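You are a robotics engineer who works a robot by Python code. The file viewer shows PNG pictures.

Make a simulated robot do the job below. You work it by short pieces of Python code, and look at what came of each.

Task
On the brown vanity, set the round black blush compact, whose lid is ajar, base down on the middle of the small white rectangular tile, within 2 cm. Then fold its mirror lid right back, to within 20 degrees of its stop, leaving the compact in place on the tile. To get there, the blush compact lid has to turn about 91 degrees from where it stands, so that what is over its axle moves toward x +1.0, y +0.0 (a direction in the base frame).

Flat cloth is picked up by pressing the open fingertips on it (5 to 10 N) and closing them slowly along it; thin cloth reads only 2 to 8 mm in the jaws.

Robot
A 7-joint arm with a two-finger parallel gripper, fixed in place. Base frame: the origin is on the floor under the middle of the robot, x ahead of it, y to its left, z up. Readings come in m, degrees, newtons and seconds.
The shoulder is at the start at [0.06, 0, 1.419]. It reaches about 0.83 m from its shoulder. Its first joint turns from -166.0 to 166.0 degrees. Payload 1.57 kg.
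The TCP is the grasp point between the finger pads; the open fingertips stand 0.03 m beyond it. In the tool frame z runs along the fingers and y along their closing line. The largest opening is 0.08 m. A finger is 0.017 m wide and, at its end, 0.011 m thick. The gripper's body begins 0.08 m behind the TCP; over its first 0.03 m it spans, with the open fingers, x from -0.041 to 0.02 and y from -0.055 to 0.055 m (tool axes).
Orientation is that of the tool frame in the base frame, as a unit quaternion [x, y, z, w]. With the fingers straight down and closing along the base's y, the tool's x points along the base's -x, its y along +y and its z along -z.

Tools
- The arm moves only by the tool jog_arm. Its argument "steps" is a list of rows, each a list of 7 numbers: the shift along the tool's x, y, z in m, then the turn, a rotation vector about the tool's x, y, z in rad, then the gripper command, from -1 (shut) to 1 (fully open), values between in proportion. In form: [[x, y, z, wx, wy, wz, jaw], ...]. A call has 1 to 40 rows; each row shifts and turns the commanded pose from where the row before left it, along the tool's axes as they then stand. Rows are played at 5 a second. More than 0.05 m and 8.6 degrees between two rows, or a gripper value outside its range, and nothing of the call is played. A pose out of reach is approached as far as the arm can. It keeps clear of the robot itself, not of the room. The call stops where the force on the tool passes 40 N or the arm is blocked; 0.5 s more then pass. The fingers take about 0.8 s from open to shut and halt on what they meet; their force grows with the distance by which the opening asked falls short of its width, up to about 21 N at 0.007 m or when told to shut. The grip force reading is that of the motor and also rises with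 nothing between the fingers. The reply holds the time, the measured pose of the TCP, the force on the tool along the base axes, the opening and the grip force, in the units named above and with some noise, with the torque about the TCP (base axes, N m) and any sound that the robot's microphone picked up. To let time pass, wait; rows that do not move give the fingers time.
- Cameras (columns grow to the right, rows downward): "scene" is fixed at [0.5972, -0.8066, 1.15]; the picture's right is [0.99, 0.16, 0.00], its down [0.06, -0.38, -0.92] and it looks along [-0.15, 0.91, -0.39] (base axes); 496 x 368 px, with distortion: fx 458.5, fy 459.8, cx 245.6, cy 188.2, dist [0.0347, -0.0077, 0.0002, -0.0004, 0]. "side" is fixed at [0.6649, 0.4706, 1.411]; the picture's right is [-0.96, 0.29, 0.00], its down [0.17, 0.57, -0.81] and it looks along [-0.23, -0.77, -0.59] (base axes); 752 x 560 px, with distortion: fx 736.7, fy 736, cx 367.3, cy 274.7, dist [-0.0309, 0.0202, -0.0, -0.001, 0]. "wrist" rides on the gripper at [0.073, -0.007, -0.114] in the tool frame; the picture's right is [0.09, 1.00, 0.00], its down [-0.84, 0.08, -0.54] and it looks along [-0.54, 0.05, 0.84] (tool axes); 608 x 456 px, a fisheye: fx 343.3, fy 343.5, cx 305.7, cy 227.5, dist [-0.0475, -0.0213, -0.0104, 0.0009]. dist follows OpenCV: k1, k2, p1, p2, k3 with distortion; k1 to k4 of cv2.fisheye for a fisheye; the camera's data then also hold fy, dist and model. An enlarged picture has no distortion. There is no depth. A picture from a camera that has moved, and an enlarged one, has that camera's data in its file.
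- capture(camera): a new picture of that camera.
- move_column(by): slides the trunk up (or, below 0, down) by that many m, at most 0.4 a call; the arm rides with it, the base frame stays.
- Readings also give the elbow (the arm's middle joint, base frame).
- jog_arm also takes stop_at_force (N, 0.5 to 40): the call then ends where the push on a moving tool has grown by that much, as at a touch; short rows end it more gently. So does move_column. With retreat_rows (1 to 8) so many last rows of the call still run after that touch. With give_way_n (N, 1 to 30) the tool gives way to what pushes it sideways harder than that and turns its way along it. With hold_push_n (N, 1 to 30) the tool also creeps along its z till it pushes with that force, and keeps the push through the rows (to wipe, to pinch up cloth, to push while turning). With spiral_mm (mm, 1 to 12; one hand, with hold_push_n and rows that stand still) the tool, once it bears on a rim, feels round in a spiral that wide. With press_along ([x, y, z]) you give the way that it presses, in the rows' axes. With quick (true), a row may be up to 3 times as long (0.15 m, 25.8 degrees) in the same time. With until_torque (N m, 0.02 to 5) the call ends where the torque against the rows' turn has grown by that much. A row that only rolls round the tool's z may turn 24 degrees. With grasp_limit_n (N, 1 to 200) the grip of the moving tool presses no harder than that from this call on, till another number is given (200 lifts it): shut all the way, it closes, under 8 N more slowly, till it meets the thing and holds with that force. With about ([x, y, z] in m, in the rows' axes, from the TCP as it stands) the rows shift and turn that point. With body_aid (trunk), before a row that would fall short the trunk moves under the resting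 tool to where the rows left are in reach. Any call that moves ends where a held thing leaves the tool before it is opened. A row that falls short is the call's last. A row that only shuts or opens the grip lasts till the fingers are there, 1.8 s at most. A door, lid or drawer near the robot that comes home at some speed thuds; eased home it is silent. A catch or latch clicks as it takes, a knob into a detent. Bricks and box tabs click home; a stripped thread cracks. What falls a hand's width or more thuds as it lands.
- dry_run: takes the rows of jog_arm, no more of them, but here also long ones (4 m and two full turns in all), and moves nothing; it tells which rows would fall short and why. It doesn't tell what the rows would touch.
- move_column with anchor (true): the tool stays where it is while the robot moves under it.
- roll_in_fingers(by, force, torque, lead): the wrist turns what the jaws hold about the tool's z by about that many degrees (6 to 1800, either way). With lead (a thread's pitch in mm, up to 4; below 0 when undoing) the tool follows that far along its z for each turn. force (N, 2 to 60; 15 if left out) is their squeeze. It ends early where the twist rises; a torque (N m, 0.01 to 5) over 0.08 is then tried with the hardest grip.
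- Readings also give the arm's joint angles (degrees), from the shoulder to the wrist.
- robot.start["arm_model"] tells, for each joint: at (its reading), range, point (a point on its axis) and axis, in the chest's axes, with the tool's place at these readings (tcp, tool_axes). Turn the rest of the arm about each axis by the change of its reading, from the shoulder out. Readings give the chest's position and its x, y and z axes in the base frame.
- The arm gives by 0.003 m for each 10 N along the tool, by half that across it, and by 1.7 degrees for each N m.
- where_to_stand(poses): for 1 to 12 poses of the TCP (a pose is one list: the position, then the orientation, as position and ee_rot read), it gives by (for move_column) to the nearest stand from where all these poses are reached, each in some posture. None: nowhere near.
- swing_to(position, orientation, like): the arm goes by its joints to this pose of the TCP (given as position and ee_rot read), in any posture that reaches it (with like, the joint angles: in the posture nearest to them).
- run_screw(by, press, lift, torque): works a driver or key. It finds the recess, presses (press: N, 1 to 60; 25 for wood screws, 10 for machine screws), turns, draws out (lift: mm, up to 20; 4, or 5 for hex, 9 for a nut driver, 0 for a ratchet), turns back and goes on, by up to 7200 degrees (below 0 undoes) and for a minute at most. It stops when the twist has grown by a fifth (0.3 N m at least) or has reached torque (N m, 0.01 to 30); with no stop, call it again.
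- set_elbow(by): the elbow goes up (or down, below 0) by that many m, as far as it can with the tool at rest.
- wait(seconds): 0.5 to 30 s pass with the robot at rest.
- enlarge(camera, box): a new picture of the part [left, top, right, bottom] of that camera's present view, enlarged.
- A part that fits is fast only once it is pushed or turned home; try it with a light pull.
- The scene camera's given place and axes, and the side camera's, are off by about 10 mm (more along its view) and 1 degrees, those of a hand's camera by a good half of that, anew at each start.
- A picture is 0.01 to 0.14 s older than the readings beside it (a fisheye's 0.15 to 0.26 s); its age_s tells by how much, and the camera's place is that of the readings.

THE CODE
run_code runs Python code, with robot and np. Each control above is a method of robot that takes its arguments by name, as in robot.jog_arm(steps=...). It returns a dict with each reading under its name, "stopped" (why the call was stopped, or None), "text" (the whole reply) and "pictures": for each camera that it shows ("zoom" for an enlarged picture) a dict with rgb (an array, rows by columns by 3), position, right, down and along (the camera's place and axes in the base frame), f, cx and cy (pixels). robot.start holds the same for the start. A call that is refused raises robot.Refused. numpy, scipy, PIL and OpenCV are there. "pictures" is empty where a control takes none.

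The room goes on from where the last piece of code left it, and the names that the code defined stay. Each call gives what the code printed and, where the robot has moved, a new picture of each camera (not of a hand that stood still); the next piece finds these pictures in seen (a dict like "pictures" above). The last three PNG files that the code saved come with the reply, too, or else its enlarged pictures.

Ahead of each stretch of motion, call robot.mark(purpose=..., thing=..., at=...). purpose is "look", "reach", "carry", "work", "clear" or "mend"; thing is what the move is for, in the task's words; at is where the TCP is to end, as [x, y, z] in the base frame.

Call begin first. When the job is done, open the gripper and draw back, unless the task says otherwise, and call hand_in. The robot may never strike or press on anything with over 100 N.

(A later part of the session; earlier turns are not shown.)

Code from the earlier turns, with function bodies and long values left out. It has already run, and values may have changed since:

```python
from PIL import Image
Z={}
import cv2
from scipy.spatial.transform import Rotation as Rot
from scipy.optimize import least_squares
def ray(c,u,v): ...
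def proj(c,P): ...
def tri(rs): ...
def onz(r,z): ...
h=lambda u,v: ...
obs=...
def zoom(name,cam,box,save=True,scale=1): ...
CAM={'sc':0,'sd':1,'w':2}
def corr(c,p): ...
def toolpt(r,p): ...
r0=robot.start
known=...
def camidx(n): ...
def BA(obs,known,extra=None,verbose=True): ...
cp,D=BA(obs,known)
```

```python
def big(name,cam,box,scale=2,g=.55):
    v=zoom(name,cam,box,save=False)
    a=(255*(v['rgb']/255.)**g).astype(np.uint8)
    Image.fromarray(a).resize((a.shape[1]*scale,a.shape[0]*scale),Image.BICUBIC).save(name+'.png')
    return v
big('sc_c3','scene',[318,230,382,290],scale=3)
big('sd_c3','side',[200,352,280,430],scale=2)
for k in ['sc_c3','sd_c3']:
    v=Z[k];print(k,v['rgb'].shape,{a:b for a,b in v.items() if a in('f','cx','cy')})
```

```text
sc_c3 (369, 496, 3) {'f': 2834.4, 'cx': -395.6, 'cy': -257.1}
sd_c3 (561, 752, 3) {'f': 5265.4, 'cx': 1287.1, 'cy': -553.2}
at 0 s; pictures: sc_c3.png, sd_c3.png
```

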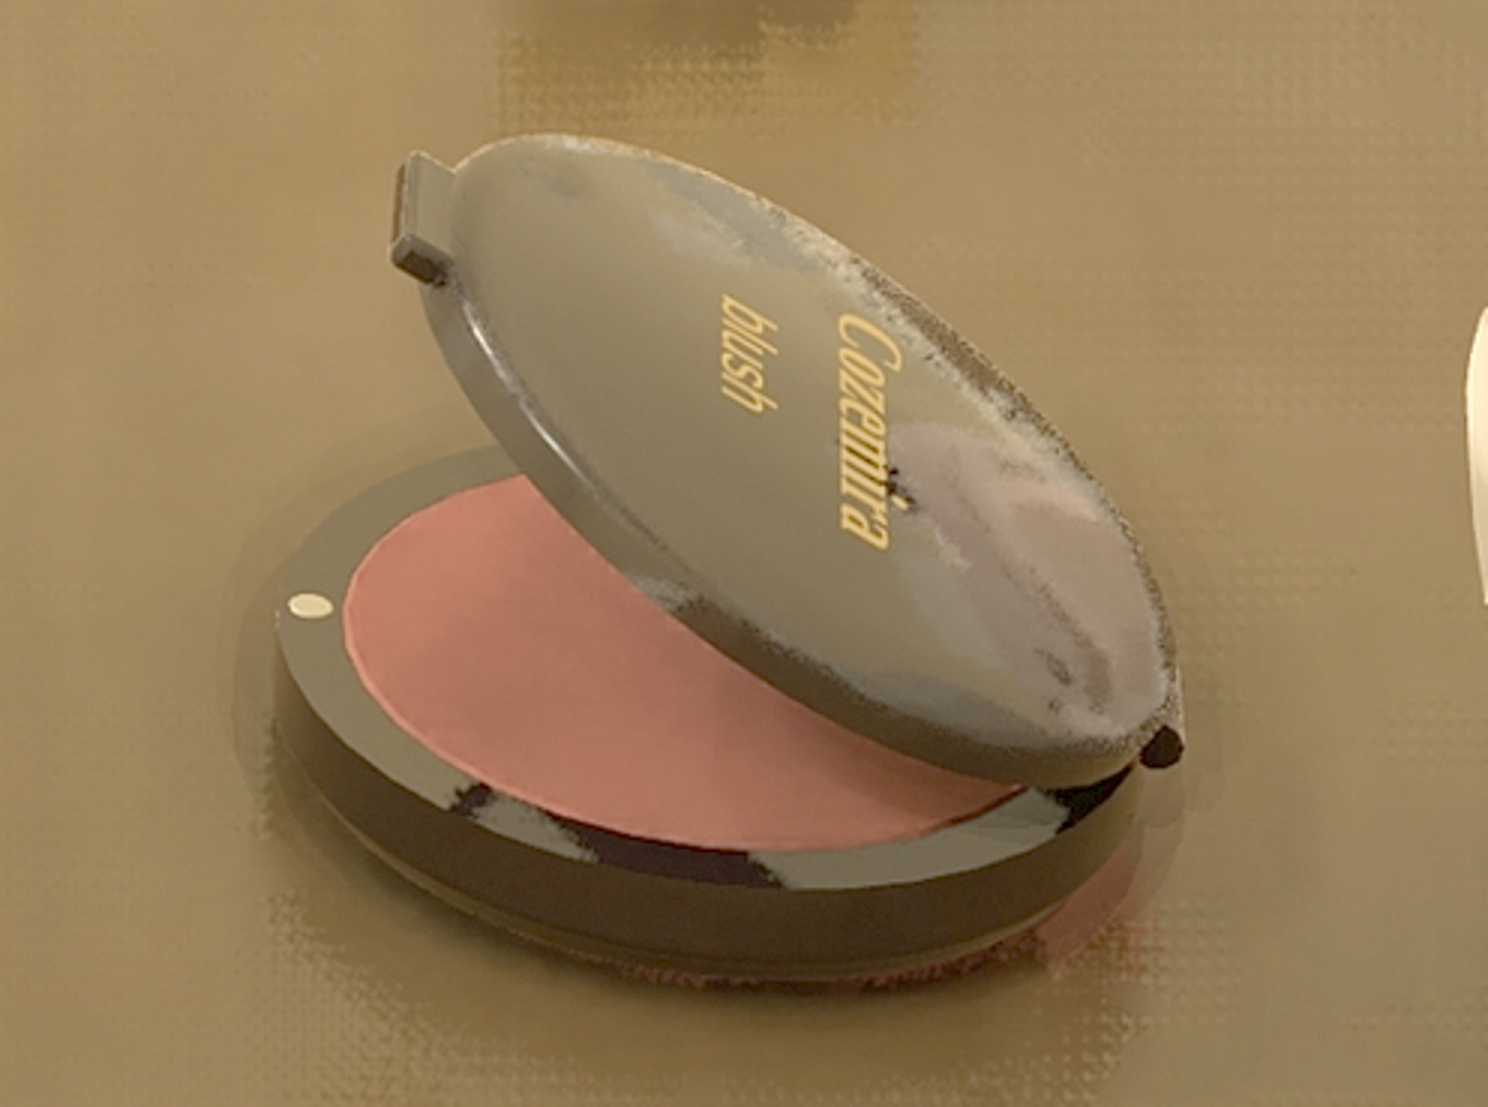

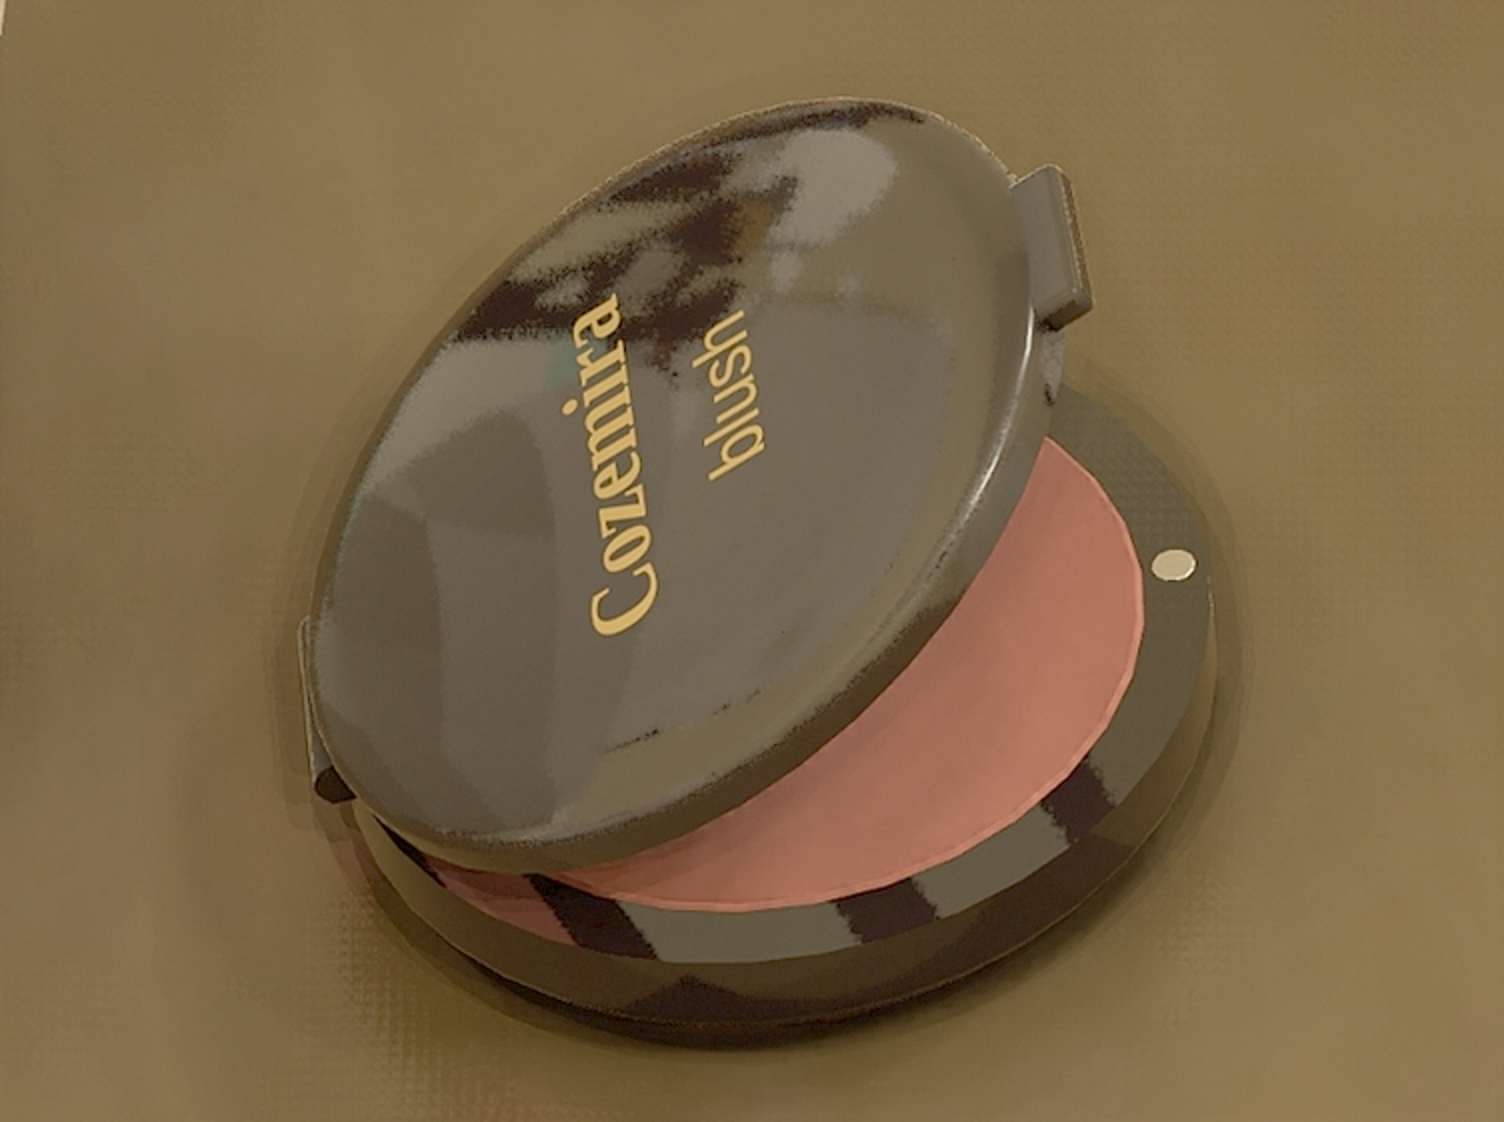

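```python
def hs(u,v,s): return ((u+.5)/s-.5,(v+.5)/s-.5)
def C(n): return corr(Z[n],cp[camidx(n)])
obs.update({
'mag':[('sc_c3',*hs(310,605,3)),('sd_c3',*h(1173,564)),('w_c',*h(741,674))],
'tabA':[('sc_c3',*hs(415,152,3)),('sd_c3',*h(1081,296))],
'tabB':[('sc_c3',*hs(405,238,3)),('sd_c3',*h(1053,167))],
'hT':[('sc_c3',*hs(775,410,3)),('sd_c3',*h(742,314))],
'bT':[('sc_c3',*hs(722,298,3)),('sd_c3',*h(763,460))],
})
cp,D=BA(obs,known,verbose=False)
for k in['mag','tabA','tabB']: print(k,D[k])
rim={'sc_c3':[hs(*p,3) for p in [(490,445),(400,473),(320,526),(279,610),(310,704),(380,772),(450,812),(590,863),(780,889),(900,885),(1055,834)]],
'sd_c3':[h(*p) for p in [(1062,388),(1150,452),(1208,570),(1195,685),(1115,806),(1070,847),(940,917),(860,945),(740,963),(660,960),(575,946),(445,886)]]}
pan={'sc_c3':[hs(*p,3) for p in [(525,474),(420,511),(343,610),(380,707),(470,780),(600,829),(750,850),(900,840)]],
'sd_c3':[h(*p) for p in [(1047,438),(1125,520),(1143,600),(1110,725),(1040,802),(912,877),(830,901),(720,911),(620,901)]]}
def fitcirc(pts,z0):
    def f(x):
        return np.array([np.linalg.norm(onz(ray(C(n),u,v),x[2])[:2]-x[:2])-x[3] for n in pts for u,v in pts[n]])
    s=least_squares(f,[.64,-.16,z0,.035],x_scale=.01);return s.x,np.std(s.fun)
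print('rim',fitcirc(rim,.77));print('pan',fitcirc(pan,.77))
zt=fitcirc(rim,.77)[0][2]
for dz in (0,.001,.002):
    print('hinge ends',onz(ray(C('sc_c3'),*hs(1162,747,3)),zt+dz),onz(ray(C('sd_c3'),*h(334,785)),zt+dz))
lid={'sc_c3':[hs(*p,3) for p in [(421,290),(450,380),(525,475),(650,600),(800,705),(920,765),(1020,786),(1100,780)]],
'sd_c3':[h(*p) for p in [(1047,435),(1000,540),(940,630),(860,715),(760,795),(650,850),(540,873),(450,866)]]}
cx0=fitcirc(rim,.77)[0]
def fl(x):
    c=x[:3];n=np.array([np.sin(x[3]),0,np.cos(x[3])]);res=[]
    for k in lid:
        for u,v in lid[k]:
            o,d=ray(C(k),u,v);p=o+d*((c-o)@n)/(d@n);res.append(np.linalg.norm(p-c)-x[4])
    return np.array(res+[(x[4]-cx0[3])*3])
s=least_squares(fl,[.648,-.16,.79,.6,.035],x_scale=.01);print('lid',s.x,np.degrees(s.x[3]),np.std(s.fun))
# table height from its front edge and the tile's foot
for n,p in [('sc_t',h(642,654)),('sd_t',(284,422))]:
    o,d=ray(C(n),*p);q=D['t10'] if n=='sc_t' else D['t11'];t=((q-o)[:2]@d[:2])/(d[:2]@d[:2]);print('tile foot',o+t*d)
for n,p in [('sc_t',h(180,600)),('sc_t',h(362,2)),('sc_t',h(142,735)),('sd_t',(525,380)),('sd_t',(600,559)),('sd_t',(366,1))]:
    print('edge',onz(ray(C(n),*p),.757))
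```

```text
mag [ 0.6105 -0.1583  0.7701]
tabA [ 0.616  -0.1506  0.8099]
tabB [ 0.6154 -0.166   0.81  ]
rim (array([ 0.6435, -0.16  ,  0.7699,  0.0359]), np.float64(0.00023802814548118585))
pan (array([ 0.6435, -0.16  ,  0.7699,  0.0305]), np.float64(0.00023584179834677395))
hinge ends [ 0.6799 -0.1685  0.7699] [ 0.6807 -0.1539  0.7699]
hinge ends [ 0.6797 -0.1702  0.7709] [ 0.6807 -0.1529  0.7709]
hinge ends [ 0.6794 -0.1718  0.7719] [ 0.6807 -0.1519  0.7719]
lid [ 0.6482 -0.1611  0.7877  0.493   0.0358] 28.243997616841913 0.0003152180096182141
tile foot [ 0.5459 -0.3656  0.7588]
tile foot [ 0.5459 -0.2758  0.7593]
edge [ 0.4888 -0.3641  0.757 ]
edge [ 0.4884 -0.2358  0.757 ]
edge [ 0.4893 -0.3871  0.757 ]
edge [ 0.4889 -0.2767  0.757 ]
edge [ 0.4887 -0.2129  0.757 ]
edge [ 0.4895 -0.4363  0.757 ]
at 0 s; pictures: none, as the robot has not moved
```

```python
from scipy.spatial.transform import Slerp
def ori(tilt,yaw=0.):
    # fingers down, leaning forward by tilt, closing along (yawed) y
    R0=Rot.from_matrix(np.array([[-1,0,0],[0,1,0],[0,0,-1.]]))
    return Rot.from_euler('z',yaw,degrees=True)*Rot.from_euler('y',-tilt,degrees=True)*R0
print(ori(45).as_matrix())
YAW=-2.5;TILT=45
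Rg=ori(TILT,YAW)
ZT=0.7578
def tcp_from_tip(tip,R,off=(0,0,.03)): return np.array(tip)-R.apply(off)
cc=np.array([.6435,-.160])
g=tcp_from_tip([cc[0]+.005,cc[1],ZT+.008],Rg)
pre=g-Rg.apply([0,0,.075])
pl=g+np.array([.512-cc[0],-.3208-cc[1],.007])
l0=tcp_from_tip([.49,-.321,.80],ori(TILT),(-.0085,0,.03));l1=tcp_from_tip([.583,-.321,.836],ori(TILT),(-.0085,0,.03))
poses=[list(p)+list(R.as_quat()) for p,R in [(pre,Rg),(g,Rg),(pl,Rg),(l0,ori(TILT)),(l1,ori(TILT))]]
print(np.array(poses))
print(robot.where_to_stand(poses=poses)['text'])
am=robot.start['arm_model']
def fk(q):
    R=Rot.identity();t=np.zeros(3);pts=[]
    for i in range(7):
        p=np.array(am['point'][i]);a=np.array(am['axis'][i]);a=a/np.linalg.norm(a)
        pts.append(R.apply(p)+t)
        Ri=Rot.from_rotvec(a*np.radians(q[i]-am['at'][i]))
        t=t+R.apply(p-Ri.apply(p));R=R*Ri
    return R.apply(am['tcp'])+t,R*Rot.from_matrix(np.array(am['tool_axes']).T),pts
def ik(p,R,q0,zc):
    def f(q):
        P,Q,_=fk(q);return np.r_[(P+[0,0,zc]-p)*1000,(Q*R.inv()).as_rotvec()*300,(q-q0)*.01]
    lo,hi=np.array(am['range']).T
    s=least_squares(f,np.clip(q0,lo+.1,hi-.1),bounds=(lo,hi));return s.x,np.linalg.norm(s.fun[:6])
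for dz in (-.08,-.12,-.16):
    q=np.array(am['at']);print(dz)
    for P in poses:
        q,e=ik(np.array(P[:3]),Rot.from_quat(P[3:]),q,1.4195+dz);print(np.round(q),round(e,1),fk(q)[2][3]+[0,0,1.4195+dz])
```

```text
[[-0.7071  0.      0.7071]
 [ 0.      1.      0.    ]
 [-0.7071  0.     -0.7071]]
[[ 0.5743 -0.1568  0.84    0.0202  0.9237 -0.0083  0.3826]
 [ 0.6273 -0.1591  0.787   0.0202  0.9237 -0.0083  0.3826]
 [ 0.4958 -0.3199  0.794   0.0202  0.9237 -0.0083  0.3826]
 [ 0.4628 -0.321   0.8152  0.      0.9239  0.      0.3827]
 [ 0.5558 -0.321   0.8512  0.      0.9239  0.      0.3827]]
by: -0.3
-0.08
[ 16.  11.   8.  74.  20. -45. -31.] 0.0 [ 0.144  -0.0292  1.0513]
[ 17.  29.   7.  38.  28. -27. -43.] 0.0 [ 0.2229 -0.0549  1.0917]
[ 40.  23.  14.  50.  40. -49. -73.] 0.0 [ 0.1634 -0.0977  1.0736]
[ 43.  17.  15.  63.  39. -58. -73.] 0.0 [ 0.1394 -0.0833  1.0608]
[ 37.  30.  12.  50.  34. -53. -64.] 0.0 [ 0.1964 -0.1121  1.095 ]
-0.12
[ 15.  11.   9.  83.  18. -52. -28.] 0.0 [ 0.1403 -0.0267  1.0101]
[ 15.  24.   9.  55.  20. -37. -34.] 0.0 [ 0.2021 -0.0438  1.0371]
[ 37.  19.  17.  63.  35. -56. -65.] 0.0 [ 0.1557 -0.0831  1.0258]
[ 39.  15.  18.  73.  36. -65. -67.] 0.0 [ 0.1361 -0.0739  1.0172]
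[ 35.  28.  15.  61.  30. -60. -59.] 0.0 [ 0.1934 -0.1016  1.0488]
-0.16
[ 15.  11.  10.  91.  16. -60. -25.] 0.0 [ 0.1417 -0.0265  0.9704]
[ 14.  22.   9.  66.  17. -46. -29.] 0.0 [ 0.1926 -0.0389  0.9914]
[ 35.  18.  19.  73.  32. -63. -59.] 0.0 [ 0.1523 -0.0762  0.9827]
[ 37.  15.  20.  82.  34. -71. -61.] 0.0 [ 0.1359 -0.0704  0.9763]
[ 33.  28.  17.  69.  27. -67. -54.] 0.0 [ 0.1941 -0.0976  1.0076]
at 0 s; pictures: scene, wrist, side
```

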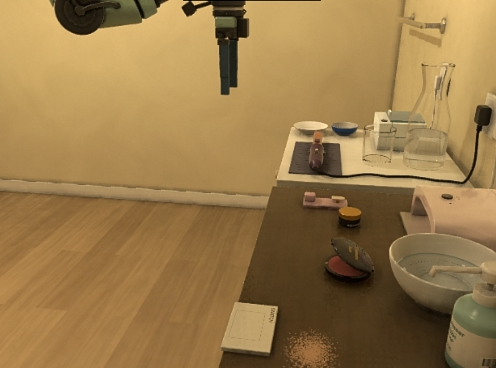

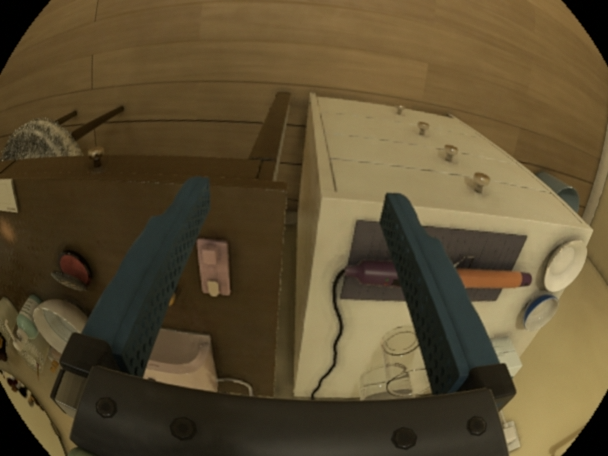

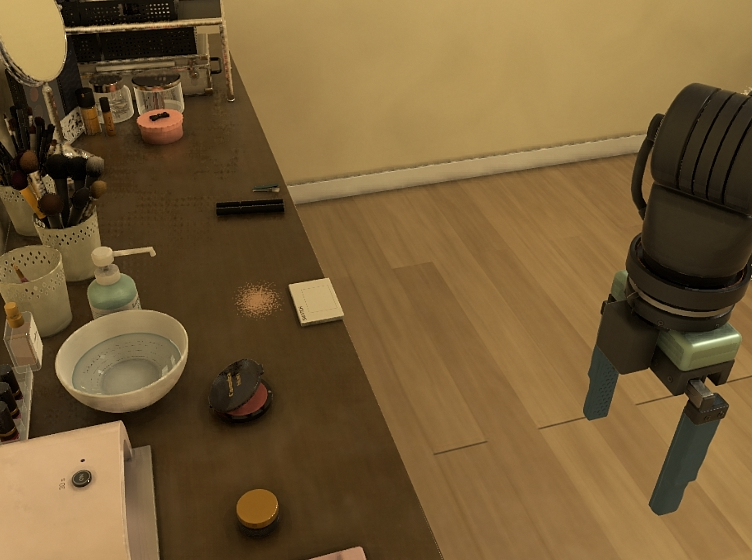

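```python
def pose(r): return np.array(r['position'],float),Rot.from_quat(r['ee_rot'])
def rows_from(p0,R0,wps):
    rows=[];p=np.array(p0);R=R0
    for P,Q,j in wps:
        rows.append([*map(float,R.inv().apply(np.array(P)-p)),*map(float,(R.inv()*Q).as_rotvec()),float(j)])
        p=np.array(P);R=Q
    return rows
def ease(n): 
    t=np.arange(1,n+1)/n;return .5-.5*np.cos(np.pi*t)
def bez(ctrl,s):
    c=[np.array(x,float) for x in ctrl]
    while len(c)>1: c=[a+(b-a)*s for a,b in zip(c[:-1],c[1:])]
    return c[0]
def curve(ctrl,R0,R1,n,j):
    sl=Slerp([0,1],Rot.concatenate([R0,R1]))
    return [(bez(ctrl,s),sl(min(1,s)),j) for s in ease(n)]
def show(r): print(r['text'])
pre=g-Rg.apply([0,0,.06])
robot.mark(purpose='reach',thing='round black blush compact',at=[float(x) for x in pre])
r=robot.move_column(by=-.13);show(r)
p0,R0=pose(r)
w=curve([p0,[.44,0.0,.885],pre-Rg.apply([0,0,.05]),pre],R0,Rg,17,1)
rows=rows_from(p0,R0,w)
d=robot.dry_run(steps=rows);print(d['text'])
```

```text
time_s: 2.1
position: [0.3861, 0.1863, 0.8725]
ee_rot: [-0.001, 1.0, 0.0, -0.001]
wrist_force: [0.5, 0.9, -0.9]
wrist_torque: [0.03, 0.01, 0.01]
opening: 0.08
grip_force: 0.1
joint angles: [-19.0, 11.8, -12.3, 102.6, 2.7, -114.1, 32.2]
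elbow: [0.1454, 0.0373, 1.002]
trunk travel left (down, up): [-0.664, 0.326]
chest position: [-0.0004, -0.0015, 1.2896]
chest axes: [[1.0, 0.0, 0.0001], [0.0, 1.0, 0.0], [-0.0001, 0.0, 1.0]]
every row is in reach
at 2 s; pictures: scene, wrist, side
```

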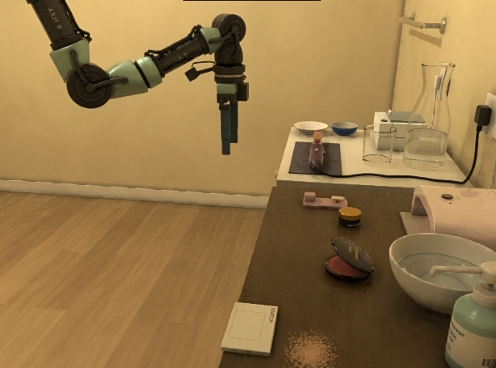

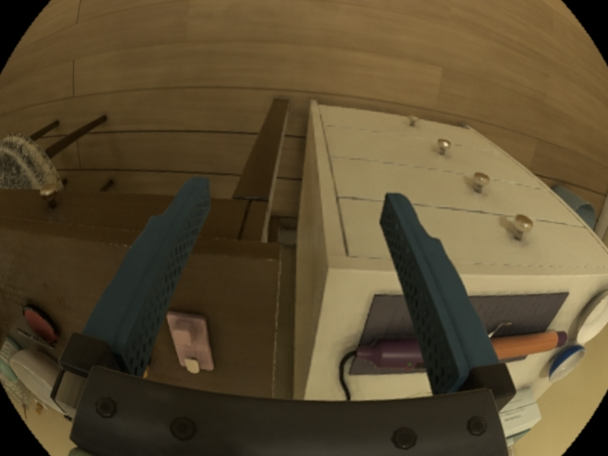

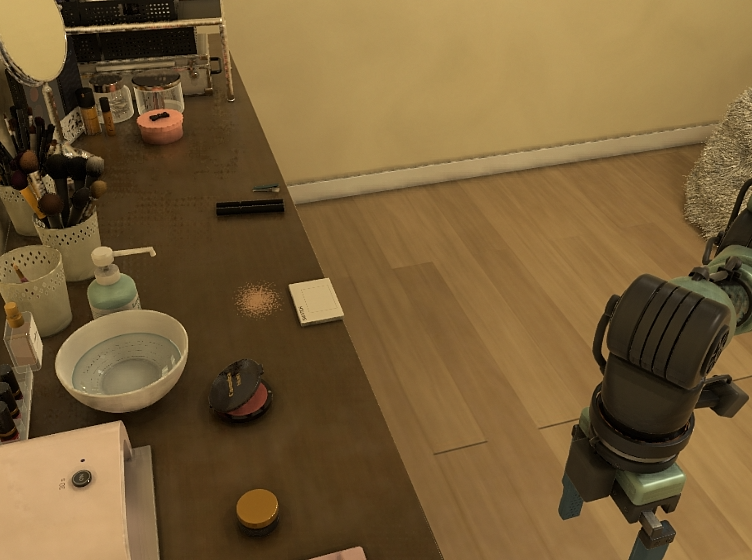

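```python
print(np.abs(np.array(rows)).max(0), max(np.linalg.norm(x[:3]) for x in rows))
r=robot.jog_arm(steps=rows);show(r);r1=r
print('err',np.array(r['position'])-pre,np.degrees((Rot.from_quat(r['ee_rot'])*Rg.inv()).as_rotvec()))
big('w_1','wrist',[170,110,440,330],scale=2,g=.7)
big('sc_1','scene',[280,200,390,290],scale=3,g=.7)
big('sd_1','side',[195,310,355,430],scale=2,g=.7)
```

```text
[0.0199 0.0395 0.0144 0.0016 0.0726 0.004  1.    ] 0.04436832145872638
time_s: 6.0
position: [0.5846, -0.1571, 0.8273]
ee_rot: [0.021, 0.923, -0.009, 0.384]
wrist_force: [0.7, 0.8, -0.2]
wrist_torque: [-0.03, -0.02, 0.01]
opening: 0.08
grip_force: 0.0
joint angles: [13.1, 12.7, 11.5, 80.2, 17.3, -51.4, -28.4]
elbow: [0.1496, -0.0251, 1.0018]
joints allow a turn about the tool's z of: [210.0, -150.0]
trunk travel left (down, up): [-0.664, 0.326]
chest position: [-0.0003, -0.0015, 1.2896]
chest axes: [[1.0, 0.0, 0.0], [0.0, 1.0, 0.0], [0.0, 0.0, 1.0]]
err [-0.0003  0.0001 -0.0021] [-0.0358 -0.1772 -0.1183]
at 6 s; pictures: scene, wrist, side, w_1.png, sc_1.png, sd_1.png
```

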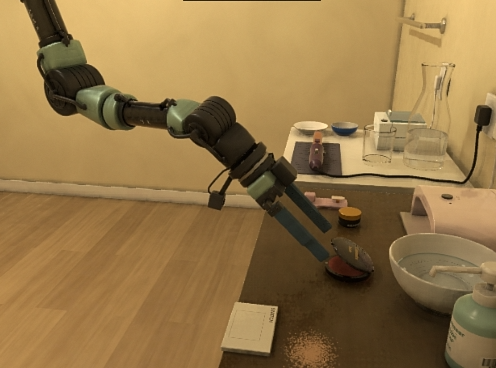

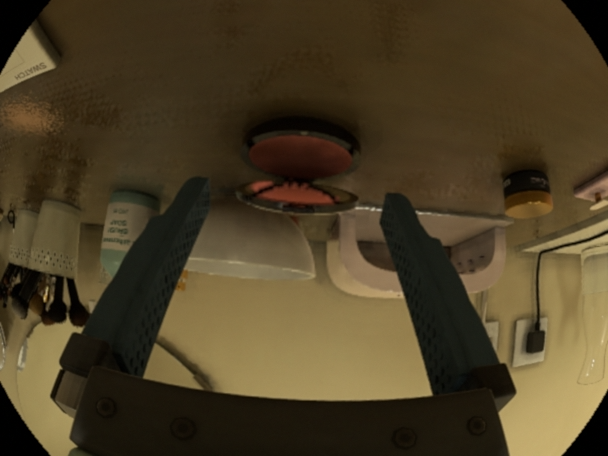

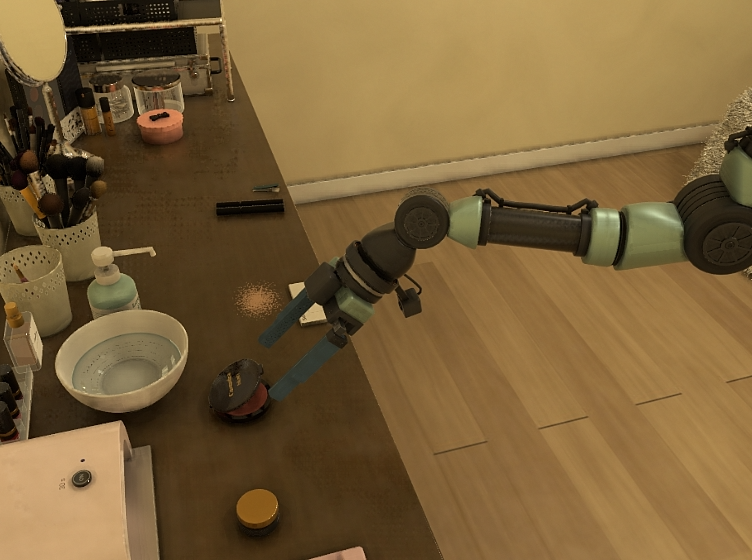

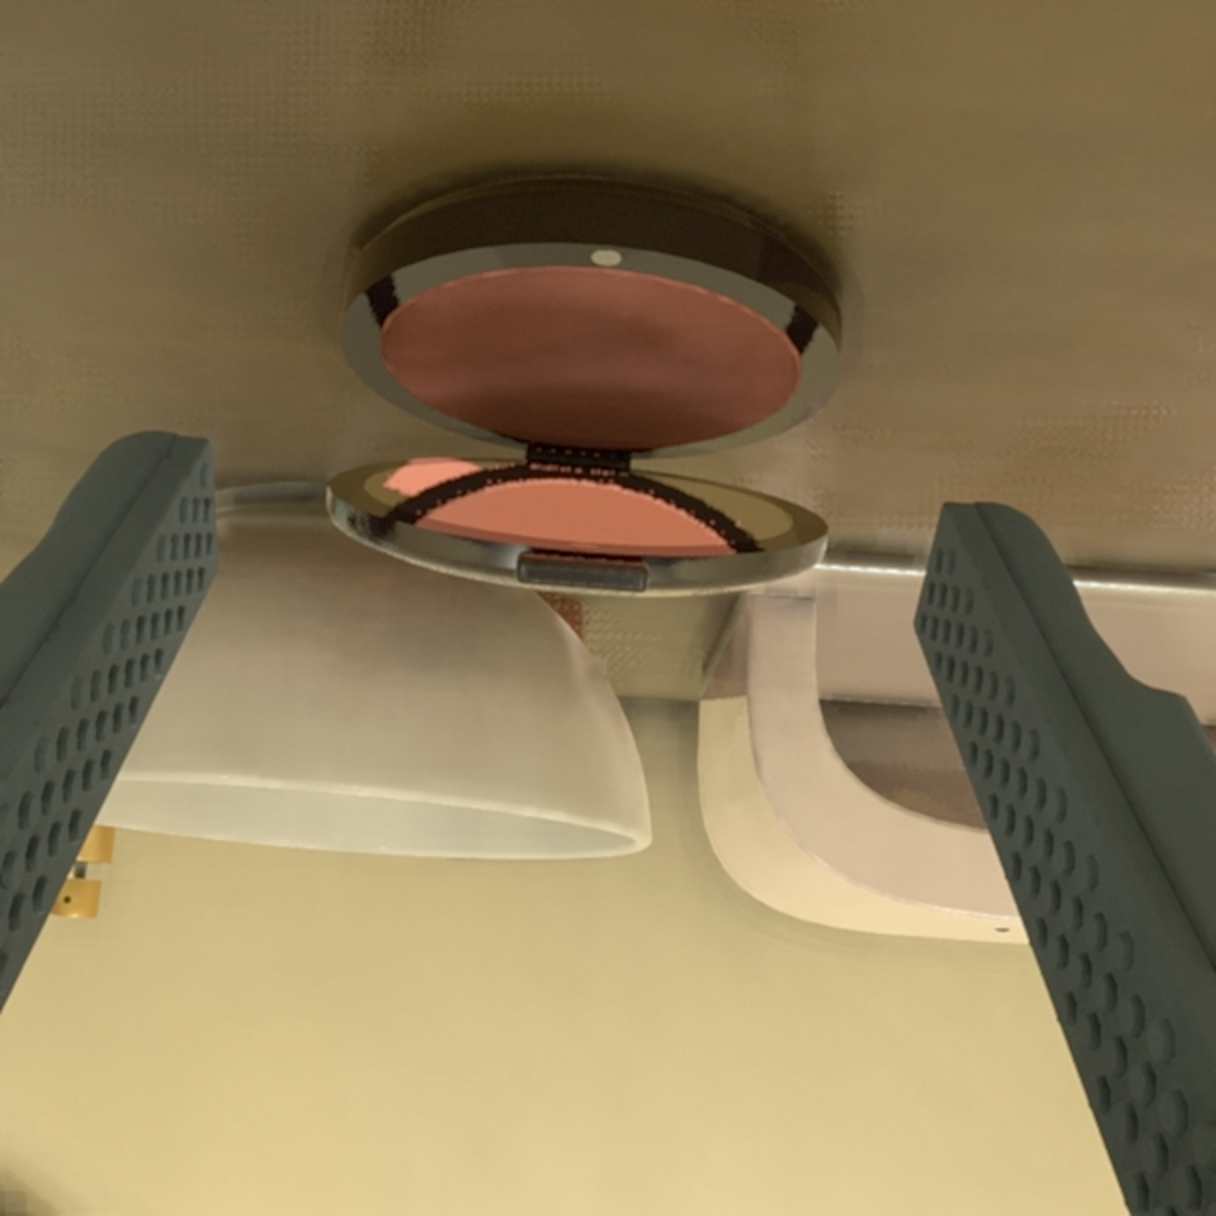

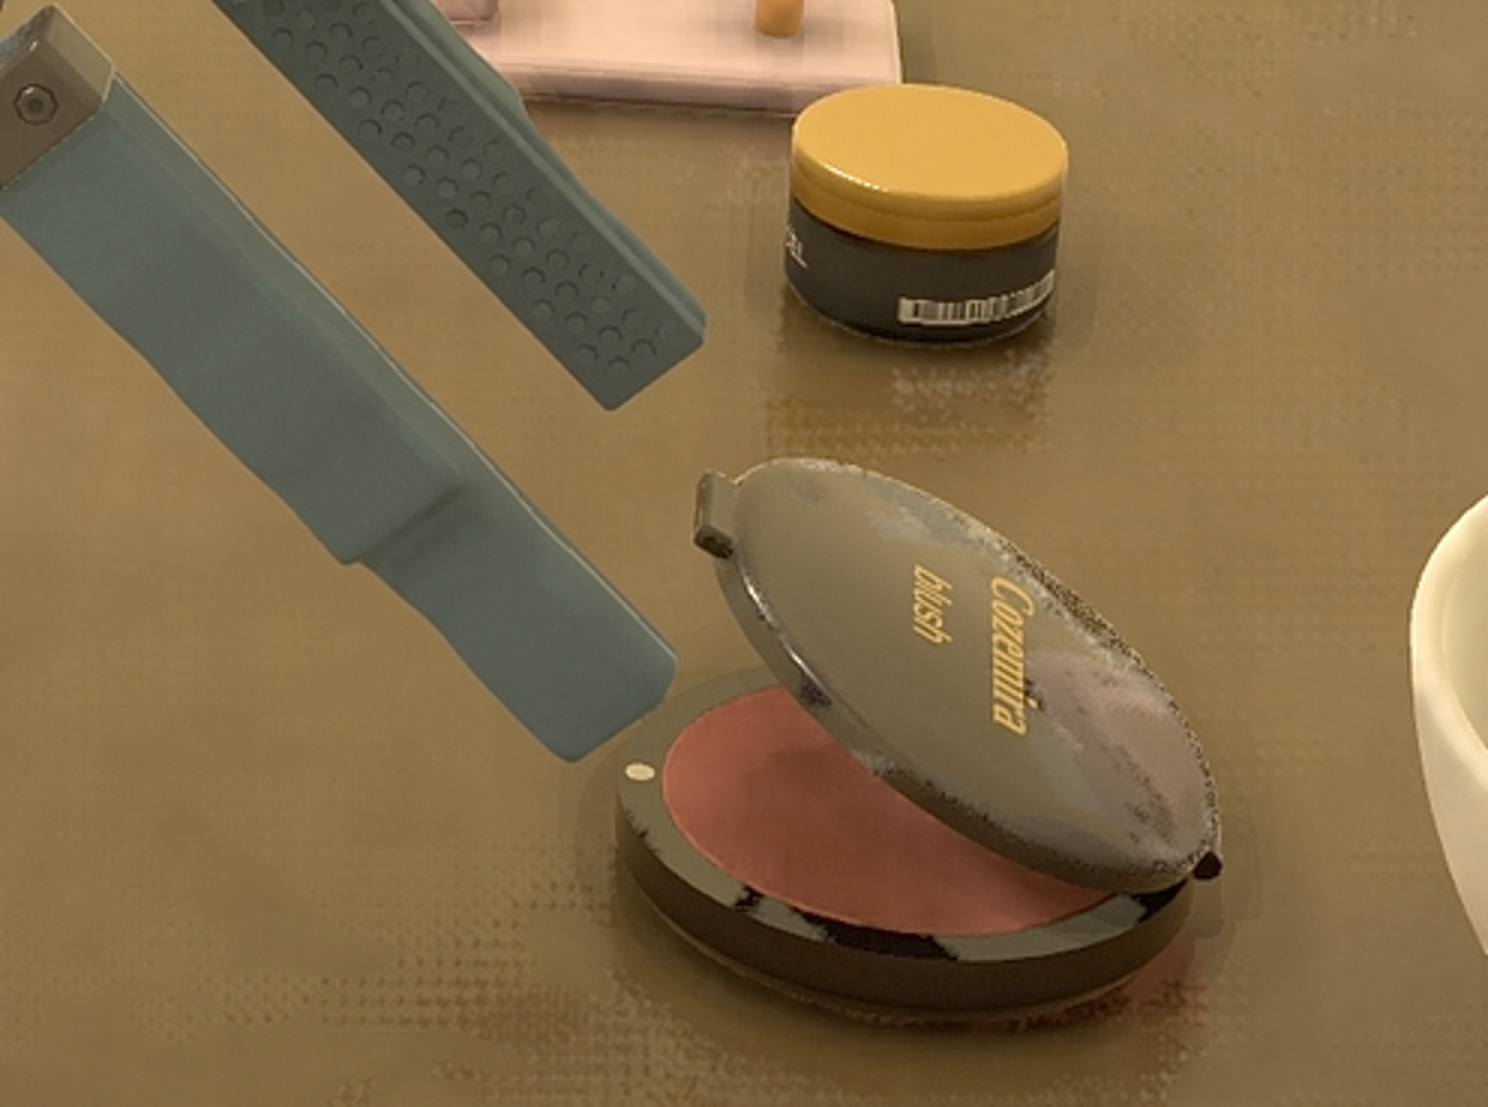

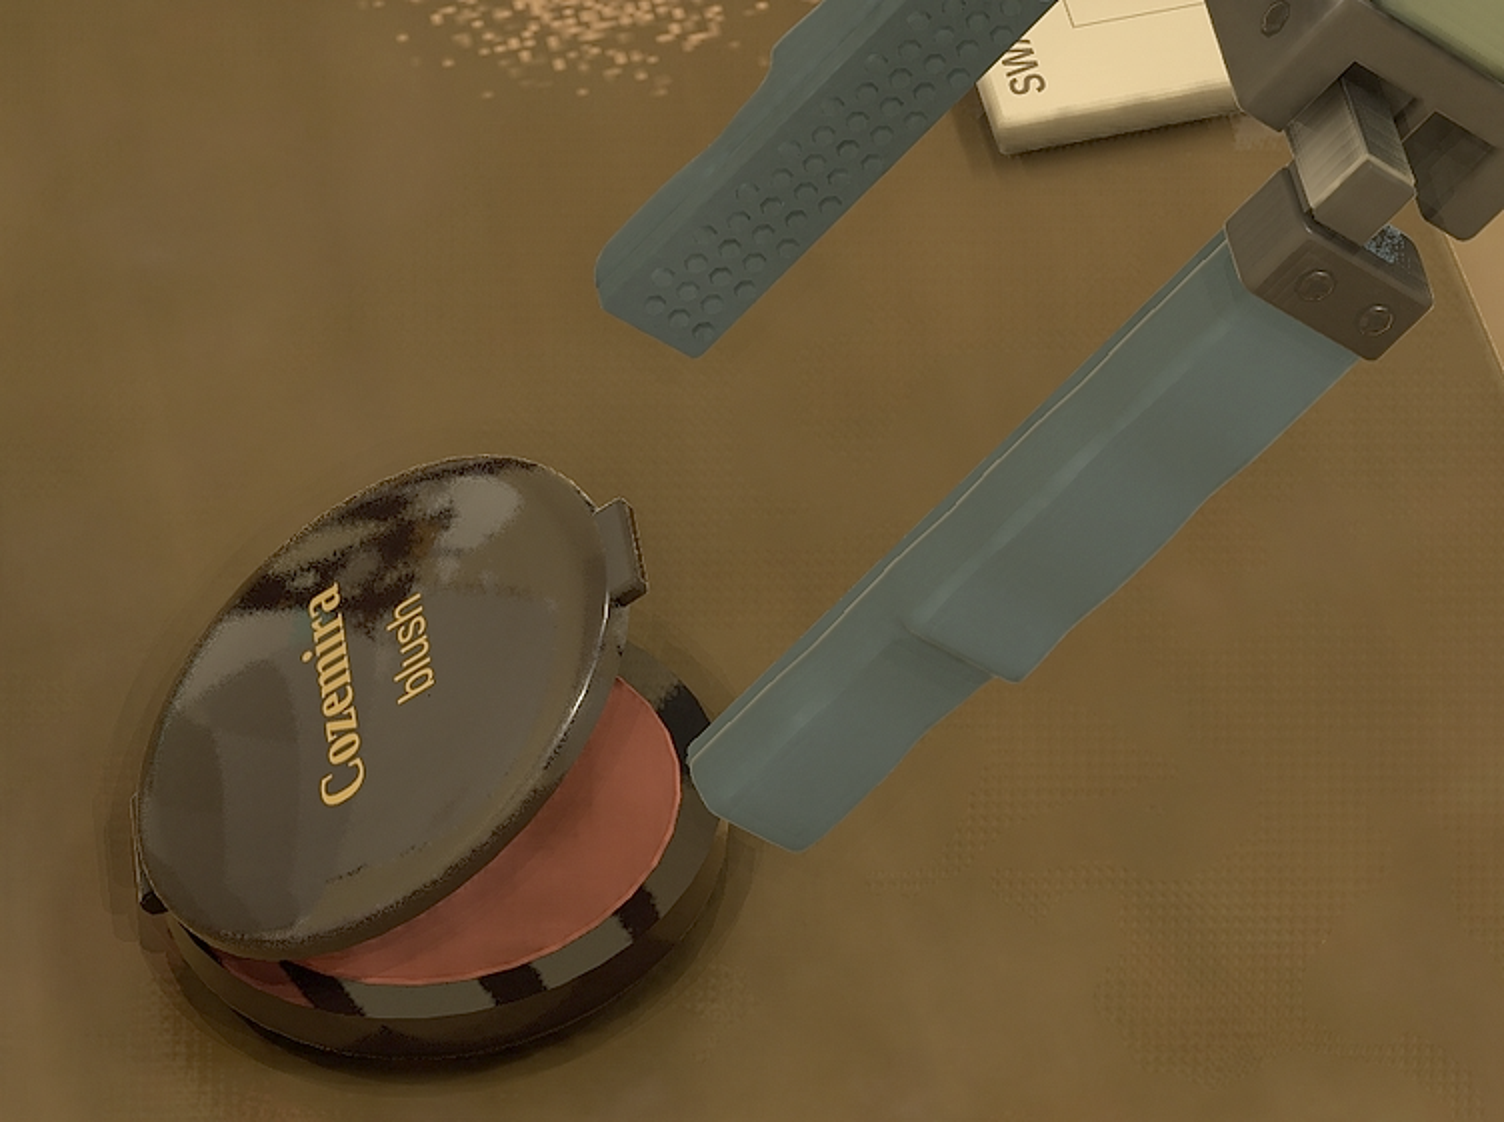

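```python
obs['mag']+= [('w_1',*h(606,257))]
obs['tabA']+=[('w_1',*h(644,590))]
obs['tabB']+=[('w_1',*h(521,580))]
known2=known+[
('w_1',*h(208,438),toolpt(r1,[.0082,-.04,.03]),.0005),
('w_1',*h(944,502),toolpt(r1,[.0082,.04,.03]),.0005),
('w_1',*h(218,568),toolpt(r1,[-.0082,-.04,.03]),.0005),
('w_1',*h(913,624),toolpt(r1,[-.0082,.04,.03]),.0005),
('sc_1',*hs(610,413,3),toolpt(r1,[.0082,.04,.03]),.0005),
('sc_1',*hs(706,342,3),toolpt(r1,[-.0082,.04,.03]),.0005),
('sd_1',*h(697,360),toolpt(r1,[.0082,-.04,.03]),.0005),
('sd_1',*h(603,310),toolpt(r1,[-.0082,-.04,.03]),.0005),
('sd_1',*h(688,746),toolpt(r1,[-.0082,.04,.03]),.0007),
('sc_1',*hs(677,657,3),toolpt(r1,[-.0082,-.04,.03]),.0007),
]
cp,D=BA(obs,known2)
rim['w_1']=[h(*p) for p in [(342,335),(368,287),(450,256),(580,242),(700,259),(790,298),(840,360),(810,410),(740,441),(400,410),(470,439)]]
print('rim',fitcirc(rim,.77));print('rim w',fitcirc({'w_1':rim['w_1'],'sc_c3':rim['sc_c3']},.77))
zt=fitcirc(rim,.77)[0][2]
for dz in (0,.001,.002):
    print('hinge ends',onz(ray(C('sc_c3'),*hs(1162,747,3)),zt+dz),onz(ray(C('sd_c3'),*h(334,785)),zt+dz),onz(ray(C('w_1'),*h(527,456)),zt+dz),onz(ray(C('w_1'),*h(630,464)),zt+dz))
cx0=fitcirc(rim,.77)[0]
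s=least_squares(fl,[.648,-.16,.79,.6,.035],x_scale=.01);print('lid',s.x,np.degrees(s.x[3]),np.std(s.fun))
for n,p in [('sc_t',h(642,654)),('sd_t',(284,422))]:
    o,d=ray(C(n),*p);q=D['t10'] if n=='sc_t' else D['t11'];t=((q-o)[:2]@d[:2])/(d[:2]@d[:2]);print('tile foot',o+t*d)
o,d=ray(C('w_1'),*h(585,175))
for z in (.755,.756,.757,.758,.759): print(z,np.linalg.norm(onz((o,d),z)[:2]-cx0[:2]))
```

```text
cost 25.886683843073136
[[-7.4794 -3.1083 14.7255  0.9237 -0.3478 -0.1039]
 [-2.7477  7.014   3.2371 -0.3203 -0.5487  0.0335]
 [ 4.0188 -2.4728  6.0004  0.873   0.2043  0.0785]]
sq00 [ 0.4899 -0.3452  0.7654] [0.1, 0.2]
sq01 [ 0.4902 -0.2915  0.7655] [0.1, 0.1, 0.1]
sq11 [ 0.5288 -0.2918  0.7655] [0.0, 0.1, 0.3]
sq10 [ 0.5286 -0.3456  0.7655] [0.1, 0.1, 0.4]
t00 [ 0.484  -0.3623  0.7649] [0.0, 0.0]
t01 [ 0.4844 -0.2727  0.764 ] [0.1, 0.9, 3.2]
t11 [ 0.544 -0.274  0.765] [0.2, 0.3, 0.4]
t10 [ 0.5434 -0.3632  0.7652] [0.1, 0.3, 0.6]
mag [ 0.6082 -0.157   0.7701] [0.3, 0.1, 0.5, 0.0]
tabA [ 0.6138 -0.1498  0.8096] [0.4, 0.3, 0.2]
tabB [ 0.6131 -0.1645  0.8096] [0.0, 0.4, 0.2]
led [ 0.8044 -0.0491  0.8393] [0.1, 0.1]
btn [ 0.8041 -0.0251  0.8429] [0.2, 0.2]
jar [0.6497 0.0104 0.7851] [0.1, 0.0]
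pink [0.5602 0.0705 0.7653] [0.5, 0.0, 0.7]
red [0.582  0.3087 0.7978] [0.2, 0.2]
grn [0.5751 0.3087 0.7982] [0.0, 0.0]
tray [0.7493 0.07   0.7635] [0.5, 1.0]
hT [ 0.6425 -0.1675  0.7982] [1.1, 3.1]
bT [ 0.6402 -0.1499  0.7985] [0.1, 0.2]
[1.2, 0.8, 1.0, 0.4, 0.4, 0.9, 1.1, 1.4, 0.2, 0.3, 0.4, 0.1, 0.7, 0.4, 0.1, 0.2, 0.3, 0.2, 0.4, 1.4]
sd mag [0.0005 0.0004 0.0005]
rim (array([ 0.641 , -0.1588,  0.7697,  0.0355]), np.float64(0.0005219480071312582))
rim w (array([ 0.6407, -0.1591,  0.7699,  0.0354]), np.float64(0.0006005071207784567))
hinge ends [ 0.6772 -0.1676  0.7697] [ 0.6781 -0.1527  0.7697] [ 0.6778 -0.1691  0.7697] [ 0.6783 -0.1516  0.7697]
hinge ends [ 0.6769 -0.1693  0.7707] [ 0.678  -0.1517  0.7707] [ 0.6751 -0.1689  0.7707] [ 0.6756 -0.1517  0.7707]
hinge ends [ 0.6767 -0.1709  0.7717] [ 0.678  -0.1507  0.7717] [ 0.6725 -0.1687  0.7717] [ 0.6729 -0.1517  0.7717]
lid [ 0.6457 -0.1599  0.7873  0.4957  0.0355] 28.402370614367907 0.00031341552415868477
tile foot [ 0.5434 -0.3632  0.7591]
tile foot [ 0.5436 -0.2739  0.7596]
0.755 0.02571259802966697
0.756 0.027315919950566248
0.757 0.028920149901200384
0.758 0.030525144719095
0.759 0.03213078978467748
at 6 s; pictures: none, as the robot has not moved
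```

```python
cc=np.array([.641,-.159]);ZT=.759
g=tcp_from_tip([cc[0]+.005,cc[1]-.0002,ZT+.0078],Rg)
robot.mark(purpose='reach',thing='round black blush compact',at=[float(x) for x in g])
p0,R0=pose(r1);p0=p0+[0,0,.0002]
w=curve([p0,g],R0,Rg,8,1)
r=robot.jog_arm(steps=rows_from(p0,R0,w),stop_at_force=4);show(r)
print('err',np.array(r['position'])-g)
if not r['stopped']:
    r=robot.jog_arm(steps=[[0,0,0,0,0,0,-1]],grasp_limit_n=12);show(r)
r2=r
big('w_2','wrist',[170,110,440,330],scale=2,g=.7)
big('sc_2','scene',[290,215,390,295],scale=3,g=.7)
big('sd_2','side',[195,330,325,430],scale=2,g=.7)
```

```text
time_s: 8.8
position: [0.6244, -0.158, 0.7876]
ee_rot: [0.021, 0.924, -0.009, 0.382]
wrist_force: [0.0, 0.2, 0.2]
wrist_torque: [0.01, -0.02, 0.01]
opening: 0.08
grip_force: 0.1
joint angles: [13.7, 22.3, 11.0, 59.1, 18.6, -40.2, -32.7]
elbow: [0.1936, -0.0361, 1.0249]
joints allow a turn about the tool's z of: [300.0, -310.0]
trunk travel left (down, up): [-0.664, 0.326]
chest position: [-0.0003, -0.0015, 1.2896]
chest axes: [[1.0, 0.0, 0.0], [0.0, 1.0, 0.0], [0.0, 0.0, 1.0]]
err [-0.0004  0.0003 -0.0004]
time_s: 9.8
position: [0.6244, -0.1581, 0.7877]
ee_rot: [0.021, 0.924, -0.009, 0.382]
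wrist_force: [-0.7, -0.3, -0.3]
mean force: [0.07, -0.07, -0.12]
wrist_torque: [0.04, 0.02, -0.03]
opening: 0.0713
grip_force: 11.9
joint angles: [13.7, 22.3, 11.0, 59.1, 18.6, -40.2, -32.7]
elbow: [0.1936, -0.0361, 1.0249]
joints allow a turn about the tool's z of: [300.0, -310.0]
trunk travel left (down, up): [-0.664, 0.326]
chest position: [-0.0003, -0.0015, 1.2896]
chest axes: [[1.0, 0.0, 0.0], [0.0, 1.0, 0.0], [0.0, 0.0, 1.0]]
at 10 s; pictures: scene, wrist, side, w_2.png, sc_2.png, sd_2.png
```

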